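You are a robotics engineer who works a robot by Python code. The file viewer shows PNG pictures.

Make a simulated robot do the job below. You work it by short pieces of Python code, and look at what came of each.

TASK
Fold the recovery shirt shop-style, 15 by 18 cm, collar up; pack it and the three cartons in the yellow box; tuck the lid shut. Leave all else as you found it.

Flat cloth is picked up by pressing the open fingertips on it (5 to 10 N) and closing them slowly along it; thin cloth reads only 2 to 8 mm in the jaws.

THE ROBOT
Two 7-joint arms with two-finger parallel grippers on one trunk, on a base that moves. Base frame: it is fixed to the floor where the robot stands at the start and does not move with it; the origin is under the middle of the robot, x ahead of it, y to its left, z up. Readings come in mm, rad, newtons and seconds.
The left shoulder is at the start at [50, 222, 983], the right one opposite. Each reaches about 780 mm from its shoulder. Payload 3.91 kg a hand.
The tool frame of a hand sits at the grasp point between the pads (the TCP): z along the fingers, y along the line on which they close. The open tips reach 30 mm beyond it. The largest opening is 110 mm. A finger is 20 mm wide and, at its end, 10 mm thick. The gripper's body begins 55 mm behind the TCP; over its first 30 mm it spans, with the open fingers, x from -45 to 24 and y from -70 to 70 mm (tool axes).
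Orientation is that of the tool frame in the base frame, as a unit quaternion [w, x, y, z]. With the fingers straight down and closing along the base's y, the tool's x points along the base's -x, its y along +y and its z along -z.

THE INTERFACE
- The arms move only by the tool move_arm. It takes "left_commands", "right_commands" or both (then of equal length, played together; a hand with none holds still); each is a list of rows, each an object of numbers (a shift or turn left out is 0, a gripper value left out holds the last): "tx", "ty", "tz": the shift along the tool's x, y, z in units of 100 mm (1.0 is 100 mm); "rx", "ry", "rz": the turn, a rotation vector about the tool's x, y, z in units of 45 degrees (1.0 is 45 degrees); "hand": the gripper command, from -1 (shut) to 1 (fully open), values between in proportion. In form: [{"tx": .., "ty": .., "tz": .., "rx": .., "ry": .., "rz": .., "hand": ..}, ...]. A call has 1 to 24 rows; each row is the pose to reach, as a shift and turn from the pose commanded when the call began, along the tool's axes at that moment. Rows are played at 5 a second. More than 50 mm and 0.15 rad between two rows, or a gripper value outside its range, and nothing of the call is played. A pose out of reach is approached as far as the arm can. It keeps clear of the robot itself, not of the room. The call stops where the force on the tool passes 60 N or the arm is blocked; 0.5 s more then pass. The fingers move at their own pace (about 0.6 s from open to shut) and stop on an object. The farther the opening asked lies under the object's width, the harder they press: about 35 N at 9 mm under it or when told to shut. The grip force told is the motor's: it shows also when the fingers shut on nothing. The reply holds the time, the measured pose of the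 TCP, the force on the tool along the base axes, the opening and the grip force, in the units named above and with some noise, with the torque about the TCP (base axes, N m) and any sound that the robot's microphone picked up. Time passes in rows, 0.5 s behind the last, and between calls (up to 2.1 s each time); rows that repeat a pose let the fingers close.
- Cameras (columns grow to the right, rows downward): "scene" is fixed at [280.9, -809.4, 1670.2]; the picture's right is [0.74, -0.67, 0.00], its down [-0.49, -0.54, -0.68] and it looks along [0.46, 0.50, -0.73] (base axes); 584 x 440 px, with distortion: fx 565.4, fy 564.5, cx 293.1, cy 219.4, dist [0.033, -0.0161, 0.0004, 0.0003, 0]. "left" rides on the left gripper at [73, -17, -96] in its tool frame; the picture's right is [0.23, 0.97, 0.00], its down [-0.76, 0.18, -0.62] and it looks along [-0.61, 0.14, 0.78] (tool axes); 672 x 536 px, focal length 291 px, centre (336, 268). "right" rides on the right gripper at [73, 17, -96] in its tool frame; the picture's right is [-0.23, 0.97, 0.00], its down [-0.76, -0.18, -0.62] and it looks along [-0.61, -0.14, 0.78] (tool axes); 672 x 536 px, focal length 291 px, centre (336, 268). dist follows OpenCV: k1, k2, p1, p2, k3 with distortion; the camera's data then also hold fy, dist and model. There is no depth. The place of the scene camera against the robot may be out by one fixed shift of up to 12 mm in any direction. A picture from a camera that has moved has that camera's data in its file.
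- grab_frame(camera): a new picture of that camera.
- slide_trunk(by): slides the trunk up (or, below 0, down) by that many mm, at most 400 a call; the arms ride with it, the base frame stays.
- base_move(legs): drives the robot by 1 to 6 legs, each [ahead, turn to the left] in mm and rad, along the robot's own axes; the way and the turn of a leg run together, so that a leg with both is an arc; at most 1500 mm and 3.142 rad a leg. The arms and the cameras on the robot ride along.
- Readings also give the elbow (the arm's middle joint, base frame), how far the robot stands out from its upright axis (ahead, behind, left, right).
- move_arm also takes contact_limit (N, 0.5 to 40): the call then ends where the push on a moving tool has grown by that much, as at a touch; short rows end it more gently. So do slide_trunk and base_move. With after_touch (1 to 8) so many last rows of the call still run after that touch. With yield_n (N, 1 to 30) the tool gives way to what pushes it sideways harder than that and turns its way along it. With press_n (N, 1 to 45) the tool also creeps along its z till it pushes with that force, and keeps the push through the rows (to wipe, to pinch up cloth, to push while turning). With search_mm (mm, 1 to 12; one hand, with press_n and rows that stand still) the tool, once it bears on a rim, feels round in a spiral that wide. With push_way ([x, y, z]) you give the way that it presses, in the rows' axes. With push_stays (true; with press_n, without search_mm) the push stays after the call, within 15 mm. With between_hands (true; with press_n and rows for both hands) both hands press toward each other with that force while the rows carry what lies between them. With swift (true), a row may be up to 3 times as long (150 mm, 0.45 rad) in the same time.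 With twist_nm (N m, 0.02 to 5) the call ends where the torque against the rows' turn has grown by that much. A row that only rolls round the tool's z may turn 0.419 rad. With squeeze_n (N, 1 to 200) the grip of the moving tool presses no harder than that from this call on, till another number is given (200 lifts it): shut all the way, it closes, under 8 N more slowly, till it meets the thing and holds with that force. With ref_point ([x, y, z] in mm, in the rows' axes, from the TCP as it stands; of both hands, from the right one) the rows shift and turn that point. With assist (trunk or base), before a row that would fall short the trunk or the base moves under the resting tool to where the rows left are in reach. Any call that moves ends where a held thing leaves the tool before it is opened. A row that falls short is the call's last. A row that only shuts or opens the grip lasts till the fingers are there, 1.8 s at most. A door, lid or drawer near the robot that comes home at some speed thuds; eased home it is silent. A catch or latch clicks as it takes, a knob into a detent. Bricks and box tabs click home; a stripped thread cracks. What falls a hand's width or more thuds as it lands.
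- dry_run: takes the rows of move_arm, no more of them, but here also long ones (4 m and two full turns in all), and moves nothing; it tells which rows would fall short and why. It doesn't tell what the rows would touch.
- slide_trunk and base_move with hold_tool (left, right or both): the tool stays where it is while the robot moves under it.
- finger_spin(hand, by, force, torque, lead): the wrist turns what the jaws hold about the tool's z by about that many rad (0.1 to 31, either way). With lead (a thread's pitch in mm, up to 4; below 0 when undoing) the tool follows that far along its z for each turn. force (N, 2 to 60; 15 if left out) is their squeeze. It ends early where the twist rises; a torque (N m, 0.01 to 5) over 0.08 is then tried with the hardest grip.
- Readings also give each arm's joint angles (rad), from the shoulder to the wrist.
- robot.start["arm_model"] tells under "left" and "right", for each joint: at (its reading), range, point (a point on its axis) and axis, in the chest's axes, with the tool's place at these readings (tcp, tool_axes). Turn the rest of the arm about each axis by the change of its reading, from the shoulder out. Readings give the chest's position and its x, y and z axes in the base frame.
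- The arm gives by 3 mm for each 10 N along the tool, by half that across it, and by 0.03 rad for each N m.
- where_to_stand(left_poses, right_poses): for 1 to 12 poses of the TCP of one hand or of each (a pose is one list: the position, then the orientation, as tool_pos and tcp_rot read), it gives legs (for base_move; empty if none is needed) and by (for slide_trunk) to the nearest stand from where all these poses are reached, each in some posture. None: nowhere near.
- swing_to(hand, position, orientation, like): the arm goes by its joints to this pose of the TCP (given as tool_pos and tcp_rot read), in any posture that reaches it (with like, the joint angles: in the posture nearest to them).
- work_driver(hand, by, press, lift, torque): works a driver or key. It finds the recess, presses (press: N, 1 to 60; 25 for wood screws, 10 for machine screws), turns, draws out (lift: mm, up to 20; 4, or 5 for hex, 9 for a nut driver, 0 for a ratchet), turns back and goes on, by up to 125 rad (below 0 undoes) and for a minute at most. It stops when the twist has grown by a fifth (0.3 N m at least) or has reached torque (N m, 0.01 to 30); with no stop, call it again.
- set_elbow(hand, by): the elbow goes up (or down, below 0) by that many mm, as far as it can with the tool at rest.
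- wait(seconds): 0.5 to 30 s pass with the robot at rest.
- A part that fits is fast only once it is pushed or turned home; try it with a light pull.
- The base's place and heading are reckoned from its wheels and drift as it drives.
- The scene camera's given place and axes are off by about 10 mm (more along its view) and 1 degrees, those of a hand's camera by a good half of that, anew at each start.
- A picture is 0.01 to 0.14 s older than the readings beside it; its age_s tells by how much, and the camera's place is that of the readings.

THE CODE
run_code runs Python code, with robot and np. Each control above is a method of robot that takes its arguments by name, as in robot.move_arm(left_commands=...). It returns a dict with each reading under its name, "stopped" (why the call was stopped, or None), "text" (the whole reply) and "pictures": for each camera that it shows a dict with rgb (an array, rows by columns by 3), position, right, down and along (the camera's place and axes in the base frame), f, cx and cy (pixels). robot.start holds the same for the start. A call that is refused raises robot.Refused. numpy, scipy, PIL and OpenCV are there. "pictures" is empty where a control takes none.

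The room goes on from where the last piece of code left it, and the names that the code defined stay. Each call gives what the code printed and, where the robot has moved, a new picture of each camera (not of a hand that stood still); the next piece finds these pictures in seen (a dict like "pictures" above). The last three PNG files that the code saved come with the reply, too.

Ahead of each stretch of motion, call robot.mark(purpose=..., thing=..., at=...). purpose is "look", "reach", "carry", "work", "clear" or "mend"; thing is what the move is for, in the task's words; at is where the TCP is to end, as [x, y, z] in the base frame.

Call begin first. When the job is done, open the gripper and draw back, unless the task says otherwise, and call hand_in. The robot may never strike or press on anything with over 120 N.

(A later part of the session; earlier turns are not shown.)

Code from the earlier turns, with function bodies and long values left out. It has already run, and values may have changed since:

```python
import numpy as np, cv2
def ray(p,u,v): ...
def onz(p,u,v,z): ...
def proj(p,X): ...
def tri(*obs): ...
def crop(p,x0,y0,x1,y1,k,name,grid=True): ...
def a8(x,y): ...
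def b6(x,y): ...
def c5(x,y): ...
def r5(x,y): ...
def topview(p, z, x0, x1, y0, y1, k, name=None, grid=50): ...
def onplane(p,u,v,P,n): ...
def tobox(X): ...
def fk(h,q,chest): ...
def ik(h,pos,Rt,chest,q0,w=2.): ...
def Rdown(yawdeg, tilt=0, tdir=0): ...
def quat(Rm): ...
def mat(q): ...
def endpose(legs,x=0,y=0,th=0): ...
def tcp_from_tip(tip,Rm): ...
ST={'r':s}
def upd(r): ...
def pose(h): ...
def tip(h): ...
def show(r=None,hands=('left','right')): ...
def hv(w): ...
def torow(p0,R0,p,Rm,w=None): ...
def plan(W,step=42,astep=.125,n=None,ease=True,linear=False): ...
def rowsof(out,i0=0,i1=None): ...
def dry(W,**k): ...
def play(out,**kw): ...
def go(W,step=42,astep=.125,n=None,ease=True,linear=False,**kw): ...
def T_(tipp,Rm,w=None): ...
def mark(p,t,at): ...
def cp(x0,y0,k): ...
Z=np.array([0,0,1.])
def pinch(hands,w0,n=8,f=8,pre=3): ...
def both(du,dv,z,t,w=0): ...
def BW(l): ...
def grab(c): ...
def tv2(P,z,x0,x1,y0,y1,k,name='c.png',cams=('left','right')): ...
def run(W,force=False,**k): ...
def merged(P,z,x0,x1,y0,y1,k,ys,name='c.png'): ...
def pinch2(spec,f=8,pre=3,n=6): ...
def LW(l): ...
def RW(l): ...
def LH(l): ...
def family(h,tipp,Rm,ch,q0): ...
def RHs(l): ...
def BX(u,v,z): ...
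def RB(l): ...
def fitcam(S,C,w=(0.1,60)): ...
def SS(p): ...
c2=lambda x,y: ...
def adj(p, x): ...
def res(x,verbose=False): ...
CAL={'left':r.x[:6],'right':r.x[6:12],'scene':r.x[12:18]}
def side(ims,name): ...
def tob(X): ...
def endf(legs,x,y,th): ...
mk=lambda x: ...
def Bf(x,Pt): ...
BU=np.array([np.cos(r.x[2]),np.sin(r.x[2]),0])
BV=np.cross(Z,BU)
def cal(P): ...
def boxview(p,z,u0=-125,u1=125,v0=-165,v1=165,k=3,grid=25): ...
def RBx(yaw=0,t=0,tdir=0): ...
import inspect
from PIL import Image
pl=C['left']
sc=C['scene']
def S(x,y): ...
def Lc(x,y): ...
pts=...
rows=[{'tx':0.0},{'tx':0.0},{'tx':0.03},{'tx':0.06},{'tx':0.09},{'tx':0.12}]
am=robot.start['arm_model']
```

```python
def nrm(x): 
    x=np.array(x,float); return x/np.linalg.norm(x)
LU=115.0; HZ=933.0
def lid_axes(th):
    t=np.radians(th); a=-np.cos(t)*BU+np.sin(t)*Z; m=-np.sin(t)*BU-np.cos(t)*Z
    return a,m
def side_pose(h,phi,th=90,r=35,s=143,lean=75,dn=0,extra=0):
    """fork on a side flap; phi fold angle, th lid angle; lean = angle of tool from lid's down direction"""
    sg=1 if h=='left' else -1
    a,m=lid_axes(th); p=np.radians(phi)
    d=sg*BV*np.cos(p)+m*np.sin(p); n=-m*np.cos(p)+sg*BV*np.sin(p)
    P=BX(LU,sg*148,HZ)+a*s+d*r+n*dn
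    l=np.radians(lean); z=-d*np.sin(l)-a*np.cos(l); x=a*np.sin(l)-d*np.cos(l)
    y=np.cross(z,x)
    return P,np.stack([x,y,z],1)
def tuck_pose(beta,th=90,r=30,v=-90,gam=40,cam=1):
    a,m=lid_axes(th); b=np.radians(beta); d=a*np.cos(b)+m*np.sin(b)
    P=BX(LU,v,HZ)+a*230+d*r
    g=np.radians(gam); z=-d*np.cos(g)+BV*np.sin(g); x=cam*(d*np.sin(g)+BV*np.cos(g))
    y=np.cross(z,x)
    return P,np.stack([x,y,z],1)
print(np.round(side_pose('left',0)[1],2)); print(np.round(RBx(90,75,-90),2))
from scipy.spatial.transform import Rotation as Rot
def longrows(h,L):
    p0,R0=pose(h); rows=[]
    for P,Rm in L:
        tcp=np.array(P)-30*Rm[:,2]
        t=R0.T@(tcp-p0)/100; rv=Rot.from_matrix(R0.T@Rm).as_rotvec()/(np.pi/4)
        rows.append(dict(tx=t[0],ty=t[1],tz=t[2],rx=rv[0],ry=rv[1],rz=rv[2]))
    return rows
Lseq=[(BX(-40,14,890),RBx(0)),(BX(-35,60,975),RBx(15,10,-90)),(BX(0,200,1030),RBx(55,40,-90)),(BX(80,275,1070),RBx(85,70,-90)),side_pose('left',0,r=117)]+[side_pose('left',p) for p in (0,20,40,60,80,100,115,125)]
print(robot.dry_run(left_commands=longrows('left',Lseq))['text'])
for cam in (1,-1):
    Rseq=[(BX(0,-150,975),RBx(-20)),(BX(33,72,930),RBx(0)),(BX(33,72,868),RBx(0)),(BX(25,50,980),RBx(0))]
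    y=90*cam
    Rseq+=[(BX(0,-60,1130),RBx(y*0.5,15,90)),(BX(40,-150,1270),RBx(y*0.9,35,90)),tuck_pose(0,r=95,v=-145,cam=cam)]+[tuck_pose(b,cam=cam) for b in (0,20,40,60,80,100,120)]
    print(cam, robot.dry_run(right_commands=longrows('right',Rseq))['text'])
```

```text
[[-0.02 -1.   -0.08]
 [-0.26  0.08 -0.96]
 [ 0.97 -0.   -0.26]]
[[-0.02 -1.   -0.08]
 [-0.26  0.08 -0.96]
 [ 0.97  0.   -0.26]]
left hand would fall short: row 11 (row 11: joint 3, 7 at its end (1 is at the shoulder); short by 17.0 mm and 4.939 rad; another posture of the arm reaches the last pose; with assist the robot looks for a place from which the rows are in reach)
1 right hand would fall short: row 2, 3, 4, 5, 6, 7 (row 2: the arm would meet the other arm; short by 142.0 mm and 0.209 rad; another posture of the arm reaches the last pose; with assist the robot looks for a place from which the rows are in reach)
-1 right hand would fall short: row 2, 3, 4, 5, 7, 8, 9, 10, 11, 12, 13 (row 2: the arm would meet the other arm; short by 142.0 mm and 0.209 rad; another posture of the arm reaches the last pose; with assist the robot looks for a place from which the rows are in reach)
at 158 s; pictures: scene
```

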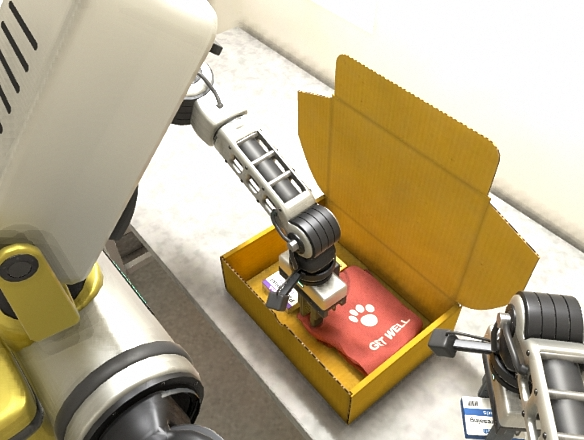

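```python
def longrows(h,L):
    p0,R0=pose(h); rows=[]; prev=np.zeros(3)
    for P,Rm in L:
        tcp=np.array(P)-30*Rm[:,2]
        t=R0.T@(tcp-p0)/100; rv=Rot.from_matrix(R0.T@Rm).as_rotvec()
        a=np.linalg.norm(rv)
        if a>1e-6:
            alt=rv*(a-2*np.pi)/a
            if np.linalg.norm(alt-prev)<np.linalg.norm(rv-prev): rv=alt
        prev=rv; rv=rv/(np.pi/4)
        rows.append(dict(tx=t[0],ty=t[1],tz=t[2],rx=rv[0],ry=rv[1],rz=rv[2]))
    return rows
print(robot.dry_run(left_commands=longrows('left',Lseq))['text'])
for cam in (1,-1):
    Rseq=[(BX(-10,-290,970),Rdown(-45)),(BX(0,-220,975),RBx(-30)),(BX(0,-80,975),RBx(-10)),(BX(33,72,930),RBx(0)),(BX(33,72,868),RBx(0)),(BX(25,50,980),RBx(0))]
    y=90*cam
    Rseq+=[(BX(0,-60,1130),RBx(y*0.5,15,90)),(BX(40,-150,1270),RBx(y*0.9,35,90)),tuck_pose(0,r=95,v=-145,cam=cam)]+[tuck_pose(b,cam=cam) for b in (0,20,40,60,80,100,120)]
    L2=Lseq[:5]+[Lseq[4]]*(len(Rseq)-5)
    print(cam, robot.dry_run(left_commands=longrows('left',L2),right_commands=longrows('right',Rseq))['text'])
r=ST['r']; print([k for k in r.keys()])
```

```text
every row is in reach
1 right hand would fall short: row 8, 9 (row 8: joint 6, 7 at its end (1 is at the shoulder); short by 94.0 mm and 0.401 rad; another posture of the arm reaches the last pose; with assist the robot looks for a place from which the rows are in reach)
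-1 right hand would fall short: row 9, 10, 11, 12, 13, 14, 15, 16 (row 9: joint 6, 7 at its end (1 is at the shoulder); short by 22.0 mm and 0.855 rad; another posture of the arm reaches the last pose; with assist the robot looks for a place from which the rows are in reach)
['stopped', 'text', 't', 'left_tool_pos', 'left_tcp_rot', 'left_contact_force', 'left_moment', 'left_opening', 'left_grip_force', 'left_joint angles', 'left_elbow', 'right_tool_pos', 'right_tcp_rot', 'right_contact_force', 'right_moment', 'right_opening', 'right_grip_force', 'right_joint angles', 'right_elbow', "left joints allow a turn about the tool's z of", 'trunk travel left (down, up)', 'robot x, y, heading', 'stands out', 'chest position', 'chest axes', 'pictures']
at 158 s; pictures: scene
```

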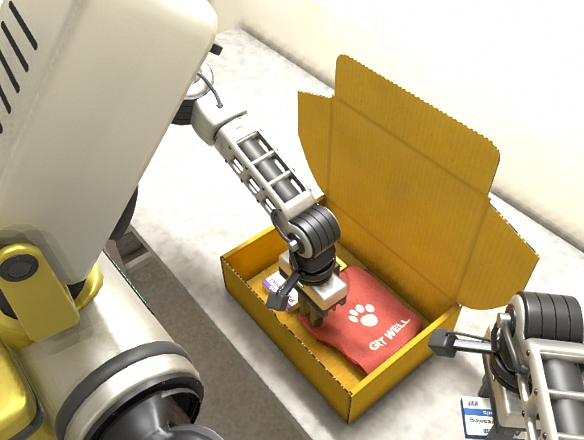

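```python
mark('carry','spare dressing carton into the yellow box',BX(33,73,898))
Pp,Rp=side_pose('left',0,r=117)
W={'left':[T_(BX(-40,14,885),RBx(0),18),T_(BX(-35,55,970),RBx(15,8,-90),20),T_(BX(-10,170,1025),RBx(48,35,-90),30),T_(BX(50,255,1060),RBx(75,60,-90),40),T_(BX(100,272,1074),RBx(87,72,-90),40),T_(Pp,Rp,40)],
   'right':[T_(BX(-10,-297,967),Rdown(-46)),T_(BX(-5,-240,975),RBx(-31)),T_(BX(8,-110,972),RBx(-14)),T_(BX(28,35,950),RBx(-2)),T_(BX(33,72,900),RBx(0)),T_(BX(33,73,868.3),RBx(0))]}
run(W)
```

```text
rows 19 every row is in reach
t 162.8 stopped None base [293.9, -430.9, -0.067] chest z 1181.0
left tcp [845.1, -185.1, 1081.5] tip [ 842.8 -214.  1073.8] z [-0.08 -0.96 -0.26] F [-0.1, 0.8, 0.5] open 40.4 grip 0.0 elbow [571.6, -5.2, 1162.2] q [1.478, 0.904, -1.597, 0.894, -0.241, 1.562, -1.688]
right tcp [744.9, -398.2, 900.9] tip [ 744.7 -398.2  870.9] z [-0.01  0.   -1.  ] F [0.3, -0.3, 7.3] open 48.7 grip 12.5 elbow [625.6, -653.8, 1152.2] q [1.484, -0.007, -1.763, 1.246, -1.59, 1.363, -1.871]
>> left joints allow a turn about the tool's z of: [1.396, -4.887]
>> right joints allow a turn about the tool's z of: [4.887, -1.047]
at 163 s; pictures: scene, right, left
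```

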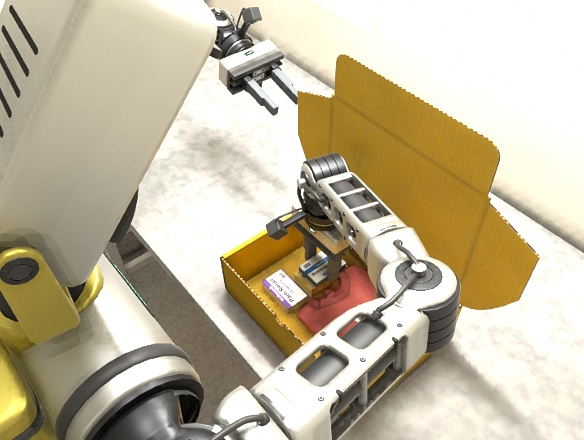

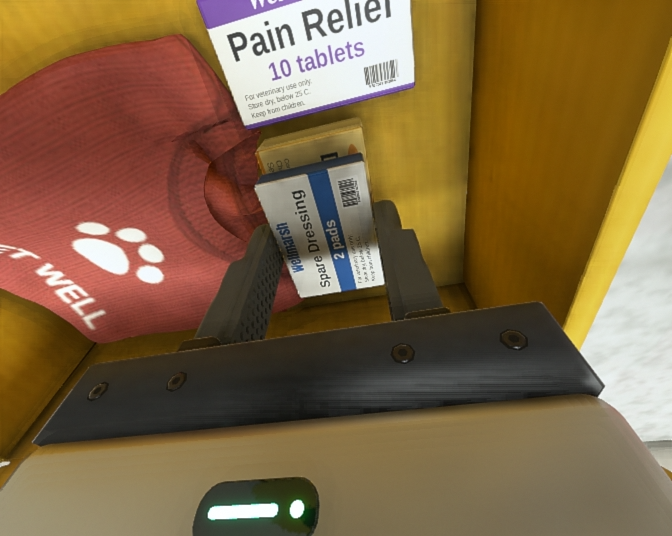

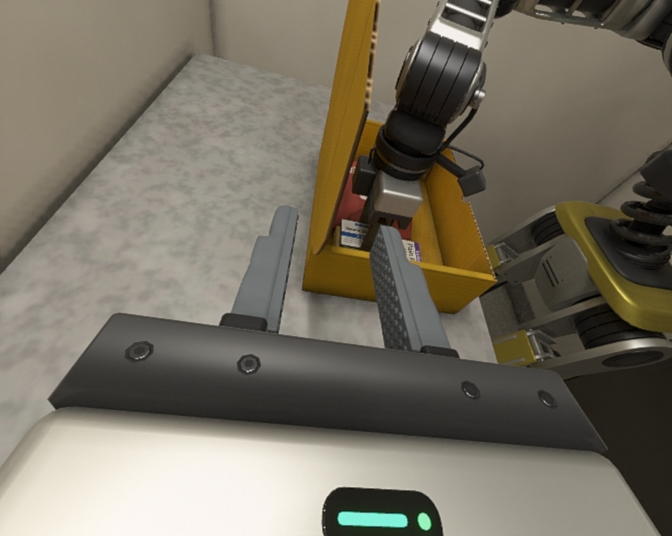

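```python
print(ST['r']['trunk travel left (down, up)'], ST['r']['chest position'], tob(ST['r']['chest position']))
for cam in (1,-1):
  for gam,v in ((40,-90),(55,-100),(65,-100)):
    y=-90*cam
    g=np.radians(gam)
    Rseq=[(BX(33,72,900),RBx(0)),(BX(10,-30,1000),RBx(y*0.2))]
    Rseq+=[(BX(20,-120,1130),RBx(y*0.55,gam*0.5,90)),(BX(70,v-70*np.sin(g)-20,1193+70*np.cos(g)),RBx(y*0.9,gam*0.9,90)),tuck_pose(0,r=30+70*np.cos(g),v=v-70*np.sin(g),gam=gam,cam=cam)]+[tuck_pose(b,v=v,gam=gam,cam=cam) for b in (0,20,40,60,80,100,120)]
    print(cam,gam, robot.dry_run(right_commands=longrows('right',Rseq))['text'][:200])
```

```text
[-422.0, 61.0] [291.2, -428.3, 1181.0] [-417.2    4.2 1181. ]
1 40 every row is in reach
1 55 every row is in reach
1 65 every row is in reach
-1 40 right hand would fall short: row 4, 5, 6, 7, 8, 9, 10, 11, 12 (row 4: joint 6, 7 at its end (1 is at the shoulder); short by 104.0 mm and 0.489 rad; another posture of the arm reaches the last pose; w
-1 55 right hand would fall short: row 4, 5, 6, 7, 8, 9, 10, 11, 12 (row 4: joint 6, 7 at its end (1 is at the shoulder); short by 105.0 mm and 0.559 rad; another posture of the arm reaches the last pose; w
-1 65 right hand would fall short: row 4, 5, 6, 7, 8, 9, 10, 11, 12 (row 4: joint 6, 7 at its end (1 is at the shoulder); short by 104.0 mm and 0.611 rad; another posture of the arm reaches the last pose; w
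at 163 s; pictures: scene
```

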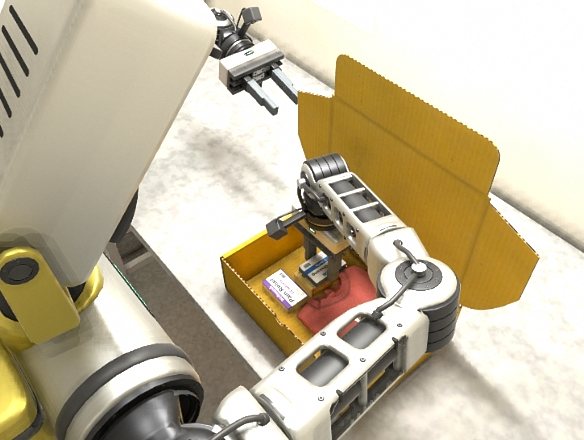

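```python
mark('clear','spare dressing carton',BX(12,-15,1010))
upd(robot.move_arm(right_commands=[{'hand':hv(60),'tz':-0.015}]))
ST['right_w']=60
run({'right':[T_(BX(33,73,900),RBx(0),60),T_(BX(27,40,948),RBx(-5),60),T_(BX(20,-15,985),RBx(-14),60)]})
```

```text
rows 5 every row is in reach
t 165.1 stopped None base [293.9, -430.9, -0.067] chest z 1181.0
left tcp [845.3, -185.3, 1081.7] tip [ 842.9 -214.2 1074. ] z [-0.08 -0.96 -0.26] F [0.3, 0.9, -1.1] open 40.4 grip 0.0 elbow [569.3, -1.3, 1162.4] q [1.48, 0.906, -1.595, 0.899, -0.243, 1.559, -1.686]
right tcp [724.1, -481.5, 1015.2] tip [ 724.1 -481.6  985.2] z [ 0. -0. -1.] F [-0.3, 1.0, 0.1] open 59.7 grip 0.1 elbow [607.8, -744.4, 1214.7] q [1.693, 0.307, -1.642, 1.618, -1.459, 1.534, -1.583]
>> right joints allow a turn about the tool's z of: [5.061, -1.396]
at 165 s; pictures: scene, right
```

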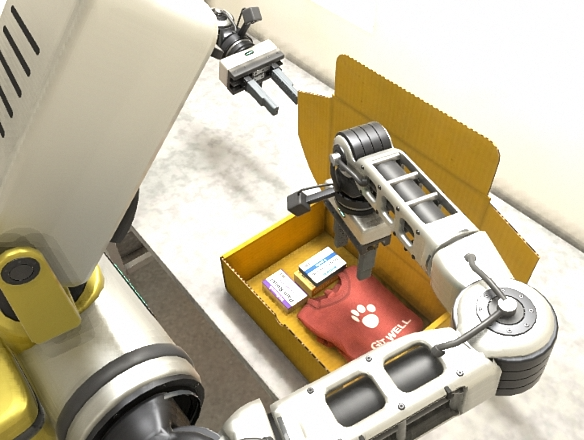

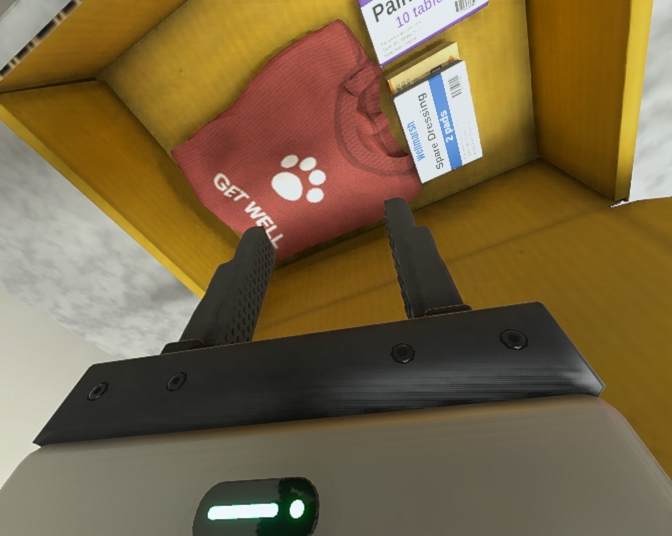

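```python
C=cal(seen)
pr=C['right']
print(tob(pr['position']))
Image.fromarray(boxview(pr,850,k=4,grid=25)).save('bv.png')
Image.fromarray(pr['rgb'][0:300,130:530]).resize((1400,1050),Image.LANCZOS).save('r.png')
```

```text
[ -48.9   26.5 1115.3]
at 165 s; pictures: bv.png, r.png
```

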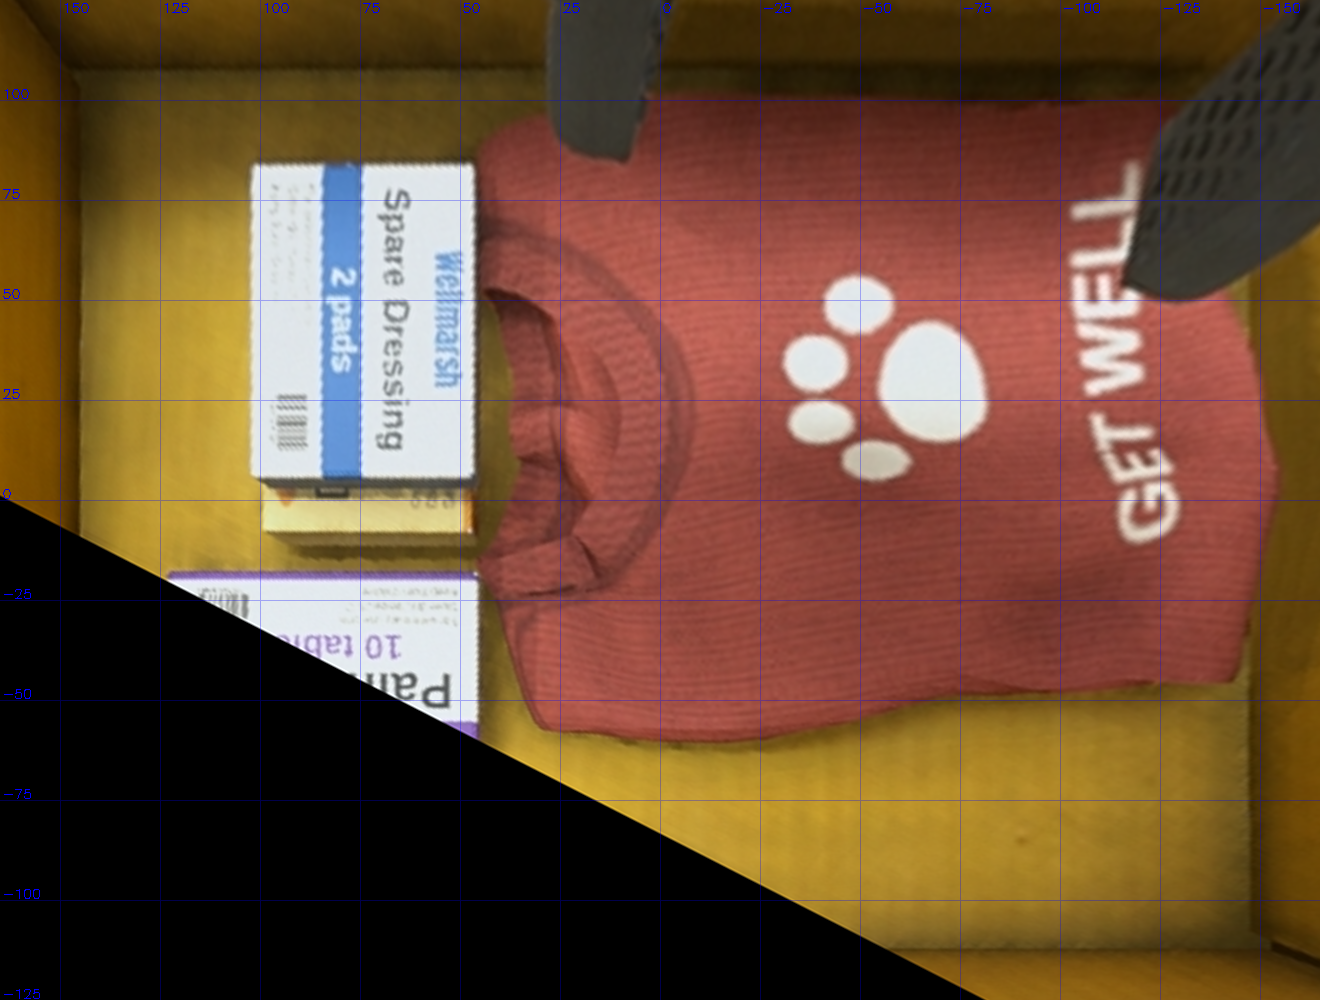

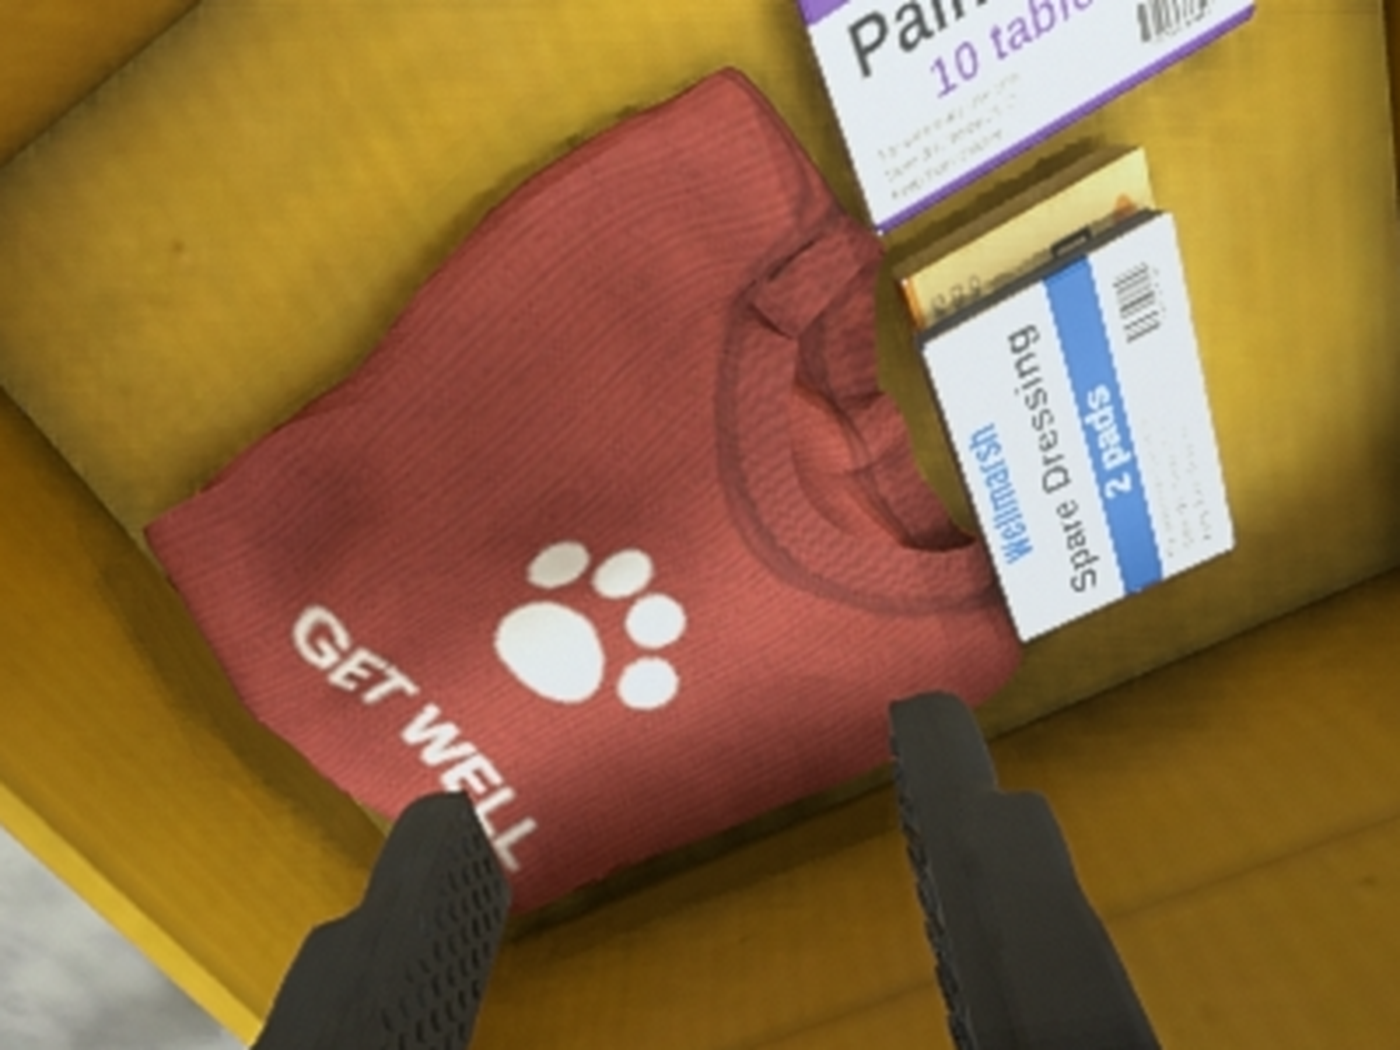

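```python
gam=42; g=np.radians(gam); v0=-92
Pg,Rg=tuck_pose(0,r=32,v=v0,gam=gam)
mark('reach','tuck flap of the lid',Pg-30*Rg[:,2])
Ppre=Pg-75*Rg[:,2]
W={'right':[T_(BX(10,-80,1100),RBx(-42,15,90),50),T_(BX(35,-140,1215),RBx(-72,32,90),44),T_(Ppre-12*Rg[:,2]-20*BU,RBx(-87,40,90),40),T_(Ppre,Rg,40)]}
print(np.round(Rg-RBx(-90,gam,90),3).max(), tob(Ppre))
run(W)
```

```text
0.0 [ 115.  -142.2 1250.7]
rows 14 every row is in reach
t 168.6 stopped None base [293.9, -430.9, -0.067] chest z 1180.5
left tcp [845.5, -185.2, 1081.7] tip [ 843.2 -214.1 1074. ] z [-0.08 -0.96 -0.26] F [0.0, 0.1, -0.2] open 40.4 grip 0.1 elbow [569.3, -1.3, 1162.4] q [1.482, 0.906, -1.595, 0.899, -0.243, 1.559, -1.686]
right tcp [805.3, -640.1, 1271.5] tip [ 806.9 -620.1 1249.2] z [ 0.05  0.67 -0.74] F [0.6, 0.1, -0.6] open 40.4 grip 0.1 elbow [550.6, -826.3, 1276.3] q [1.932, 0.62, -1.367, 0.976, -0.881, 1.702, -0.941]
>> right joints allow a turn about the tool's z of: [4.189, -2.094]
at 169 s; pictures: scene, right
```

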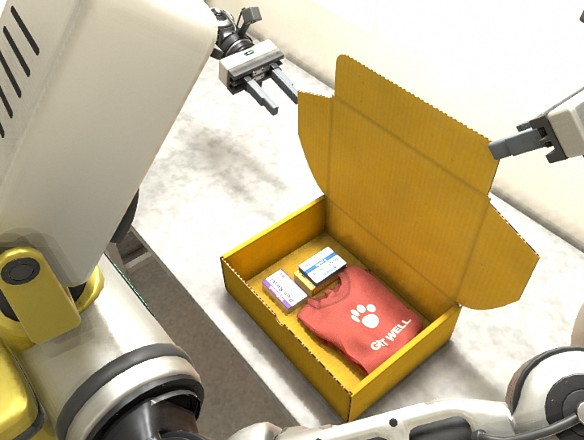

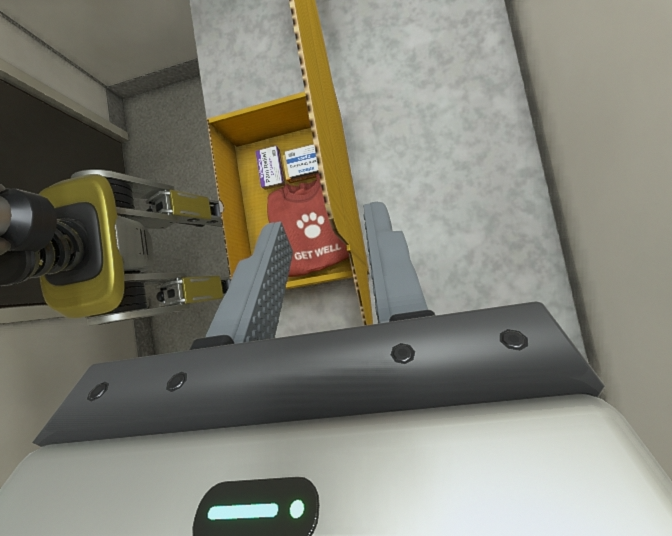

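```python
import cv2
def lid_model(th=90,beta=0,pl_=0,pr_=0,du=0):
    a,m=lid_axes(th); H=BX(LU+du,0,HZ); b=np.radians(beta); d=a*np.cos(b)+m*np.sin(b)
    polys=[[H+BV*148,H+BV*148+a*230,H-BV*148+a*230,H-BV*148,H+BV*148]]
    T0=H+a*230; cr=[(143.5-25+25*np.cos(t),78-25+25*np.sin(t)) for t in np.linspace(0,np.pi/2,6)]
    polys.append([T0+BV*143.5]+[T0+BV*x+d*y for x,y in cr]+[T0-BV*x+d*y for x,y in cr[::-1]]+[T0-BV*143.5])
    for sg,ph in ((1,pl_),(-1,pr_)):
        p=np.radians(ph); e=sg*BV*np.cos(p)+m*np.sin(p); O=H+sg*BV*148
        polys.append([O+a*s+e*r for s,r in SIDE])
    return polys
SIDE=[(3,0),(30,40),(62,68),(101,85),(192,85),(227,0)]
def overlay(p,polys,name,box=None,k=2,col=(0,255,255)):
    x0,y0,x1,y1=box or (0,0,p['rgb'].shape[1],p['rgb'].shape[0])
    im=np.array(Image.fromarray(p['rgb'][y0:y1,x0:x1]).resize(((x1-x0)*k,(y1-y0)*k),Image.LANCZOS))
    for poly in polys:
        for A,B in zip(poly[:-1],poly[1:]):
            pts=[]
            for t in np.linspace(0,1,12):
                X=A+(B-A)*t
                if (X-np.array(p['position']))@np.array(p['along'])>15:
                    q=proj(p,X); pts.append((int(np.clip((q[0]+0.5-x0)*k,-5000,5000)),int(np.clip((q[1]+0.5-y0)*k,-5000,5000))))
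            for a_,b_ in zip(pts[:-1],pts[1:]): cv2.line(im,a_,b_,col,1,cv2.LINE_AA)
    Image.fromarray(im).save(name)
C=cal(seen); pr=C['right']; sc=C['scene']; pl=adj(grab('left'),CAL['left'])
M=lid_model()
overlay(pr,M,'r.png',(200,0,450,340),3)
overlay(pl,M,'l.png',(230,0,480,340),3)
overlay(sc,M,'s.png',(260,30,560,330),4)
print(tob(pr['position']),tob(pl['position']))
```

```text
Traceback (most recent call last):
  File "code109", line 26, in <module>
    overlay(pr,M,'r.png',(200,0,450,340),3)
    ~~~~~~~^^^^^^^^^^^^^^^^^^^^^^^^^^^^^^^^
  File "code109", line 21, in overlay
    q=proj(p,X); pts.append((int(np.clip((q[0]+0.5-x0)*k,-5000,5000)),int(np.clip((q[1]+0.5-y0)*k,-5000,5000))))
                             ~~~^^^^^^^^^^^^^^^^^^^^^^^^^^^^^^^^^^^^^
TypeError: only length-1 arrays can be converted to Python scalars
at 169 s; pictures: none, as the robot has not moved
```

```python
def overlay(p,polys,name,box=None,k=2,col=(0,255,255)):
    x0,y0,x1,y1=box or (0,0,p['rgb'].shape[1],p['rgb'].shape[0])
    im=np.array(Image.fromarray(p['rgb'][y0:y1,x0:x1]).resize(((x1-x0)*k,(y1-y0)*k),Image.LANCZOS))
    for poly in polys:
        for A,B in zip(poly[:-1],poly[1:]):
            pts=[]
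            for t in np.linspace(0,1,12):
                X=A+(B-A)*t
                if (X-np.array(p['position']))@np.array(p['along'])>15:
                    q=np.ravel(proj(p,X)); pts.append((int(np.clip((q[0]+0.5-x0)*k,-5000,5000)),int(np.clip((q[1]+0.5-y0)*k,-5000,5000))))
            for a_,b_ in zip(pts[:-1],pts[1:]): cv2.line(im,a_,b_,col,1,cv2.LINE_AA)
    Image.fromarray(im).save(name)
overlay(pr,M,'r.png',(200,0,450,340),3)
overlay(pl,M,'l.png',(230,0,480,340),3)
overlay(sc,M,'s.png',(260,30,560,330),4)
print(tob(pr['position']),tob(pl['position']))
```

```text
[ 137.  -176.4 1396.9] [ 135.2  369.4 1182.1]
at 169 s; pictures: r.png, l.png, s.png
```

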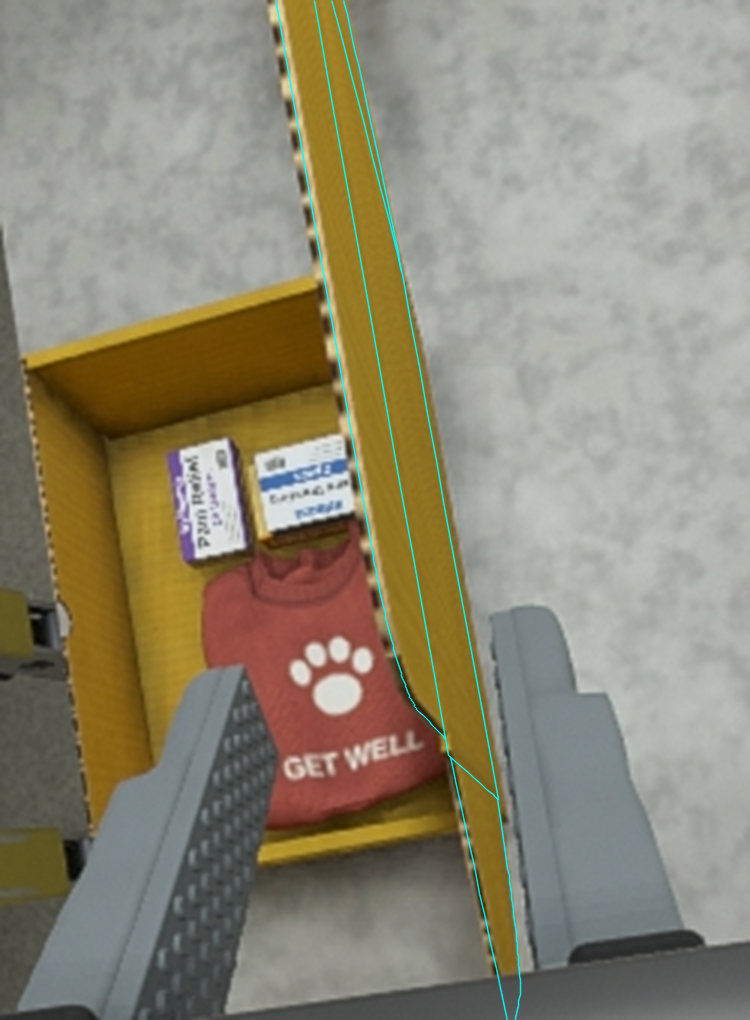

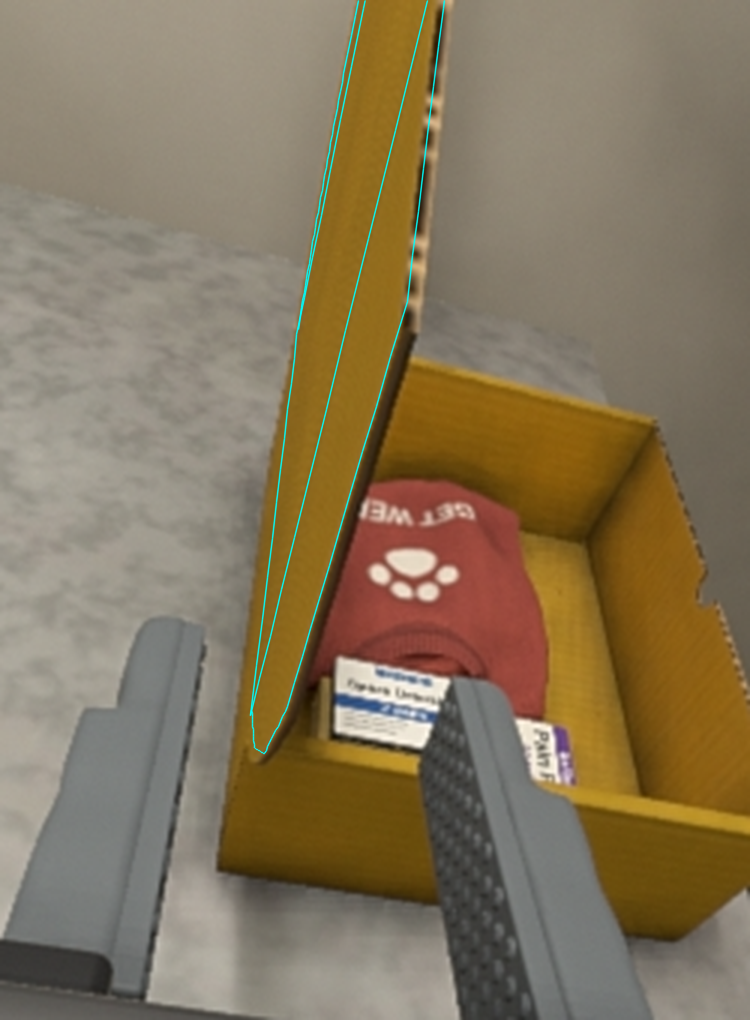

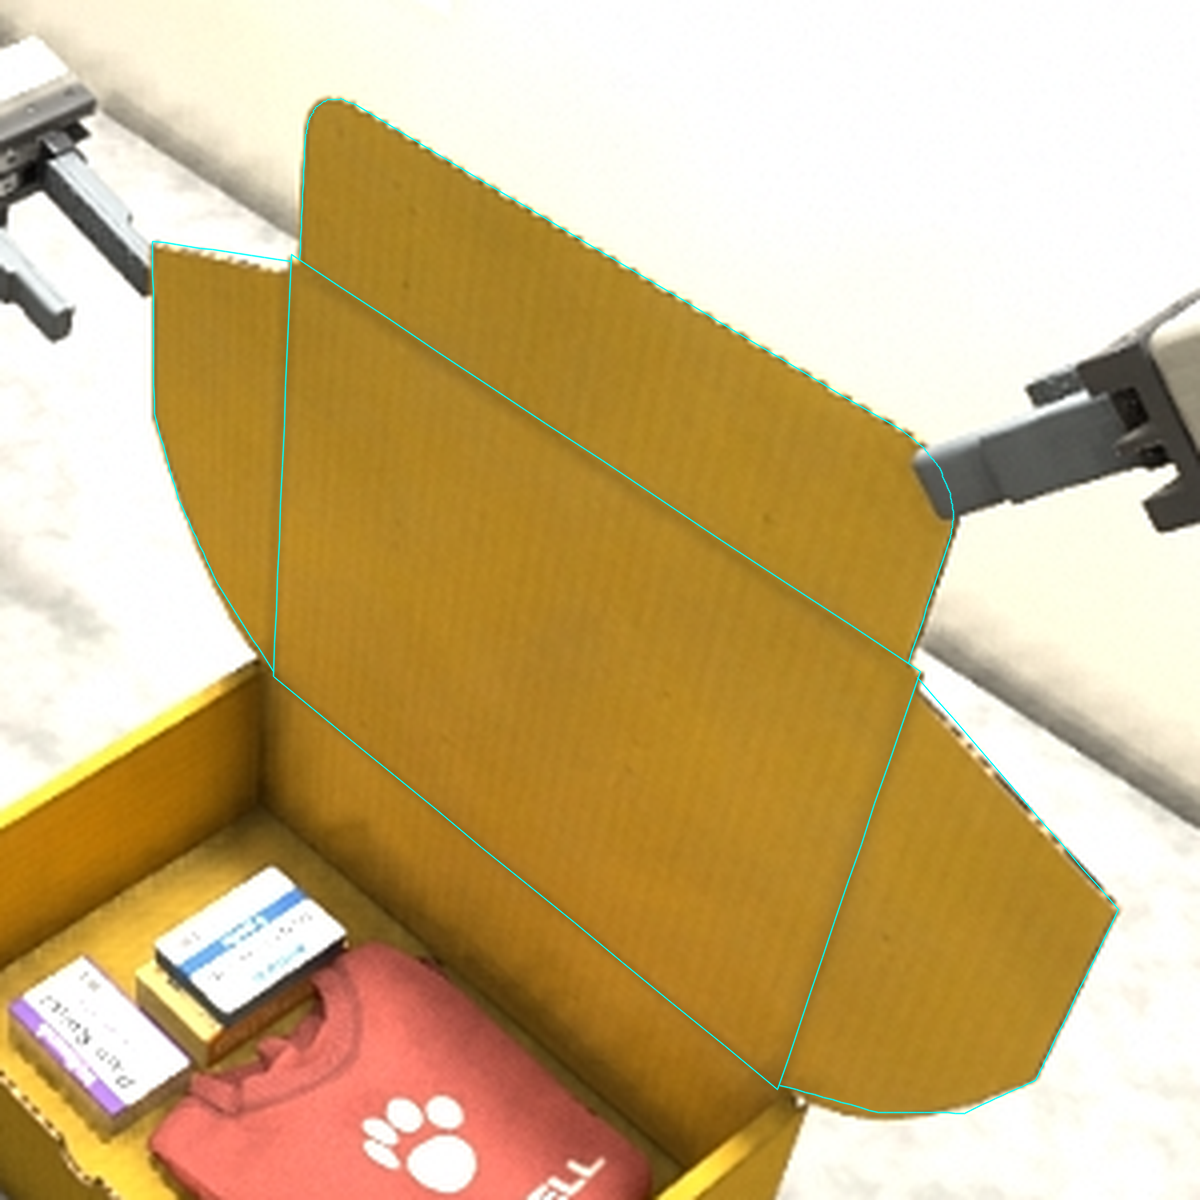

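```python
LU=114.5
def TK(b,w=6,**k):
    kk=dict(r=32,v=v0,gam=gam); kk.update(k)
    P,Rm=tuck_pose(b,**kk); return T_(P,Rm,w)
Pg,Rg=tuck_pose(0,r=32,v=v0,gam=gam)
run({'right':[T_(Pg-35*Rg[:,2],Rg,30),T_(Pg,Rg,6)]},step=25)
Pe,Re=tuck_pose(50,r=32,v=v0,gam=gam)
mark('work','tuck flap: bend it on its crease',Pe-30*Re[:,2])
run({'right':[TK(b) for b in (10,20,30,40,50)]},astep=0.11)
print(ST['r']['right_moment'], ST['r']['text'][-300:])
```

```text
rows 5 every row is in reach
t 170.1 stopped None base [293.9, -430.9, -0.067] chest z 1180.6
left tcp [845.4, -185.4, 1081.8] tip [ 843.1 -214.3 1074.1] z [-0.08 -0.96 -0.26] F [-0.6, 0.1, 1.2] open 40.4 grip 0.0 elbow [569.3, -1.3, 1162.4] q [1.482, 0.906, -1.595, 0.899, -0.243, 1.559, -1.686]
right tcp [814.5, -588.2, 1220.2] tip [ 816.2 -568.2 1197.9] z [ 0.06  0.67 -0.74] F [0.8, 0.3, 0.5] open 16.0 grip 0.1 elbow [559.0, -824.5, 1252.8] q [1.847, 0.613, -1.412, 1.15, -0.894, 1.503, -0.89]
>> right joints allow a turn about the tool's z of: [4.363, -2.094]
rows 10 every row is in reach
t 172.5 stopped None base [293.9, -430.9, -0.067] chest z 1180.9
left tcp [845.1, -185.0, 1081.7] tip [ 842.8 -213.9 1074. ] z [-0.08 -0.96 -0.26] F [-0.5, 0.4, 0.1] open 40.4 grip 0.0 elbow [569.3, -1.3, 1162.4] q [1.478, 0.906, -1.597, 0.897, -0.243, 1.559, -1.688]
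right tcp [767.3, -582.7, 1199.3] tip [ 785.8 -564.1 1184.8] z [ 0.62  0.62 -0.48] F [-1.1, 0.3, 2.1] open 7.7 grip 7.0 elbow [470.0, -912.8, 1214.5] q [1.765, 1.052, -1.415, 2.019, -1.518, 0.766, -0.86]
>> right joints allow a turn about the tool's z of: [3.84, -2.094]
[-0.09, 0.34, 0.1]  about the tool's z of: [3.84, -2.094]
trunk travel left (down, up): [-422.0, 61.0]
robot x, y, heading: [293.9, -430.9, -0.067]
stands out: [590.0, 293.0, 509.0, 535.0]
chest position: [292.3, -427.5, 1180.9]
chest axes: [[0.9974, -0.0718, 0.0003], [0.0718, 0.9974, -0.0002], [-0.0003, 0.0002, 1.0]]
at 172 s; pictures: scene, right
```

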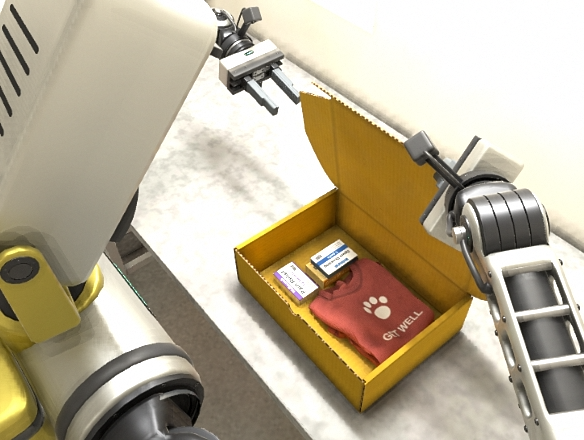

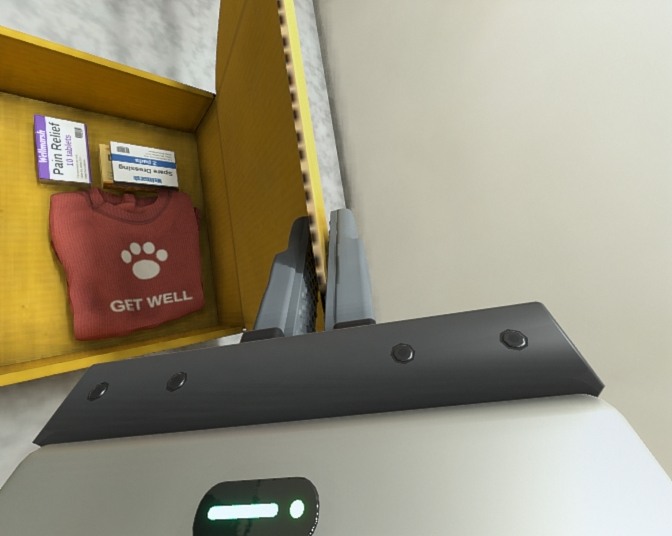

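```python
C=cal(seen); pr=C['right']; sc=C['scene']; pl=adj(grab('left'),CAL['left'])
crop(sc,215,60,515,430,3,'s.png')
crop(pr,0,0,400,400,3,'r.png')
crop(pl,230,0,560,340,3,'l.png')
```

```text
at 172 s; pictures: s.png, r.png, l.png
```

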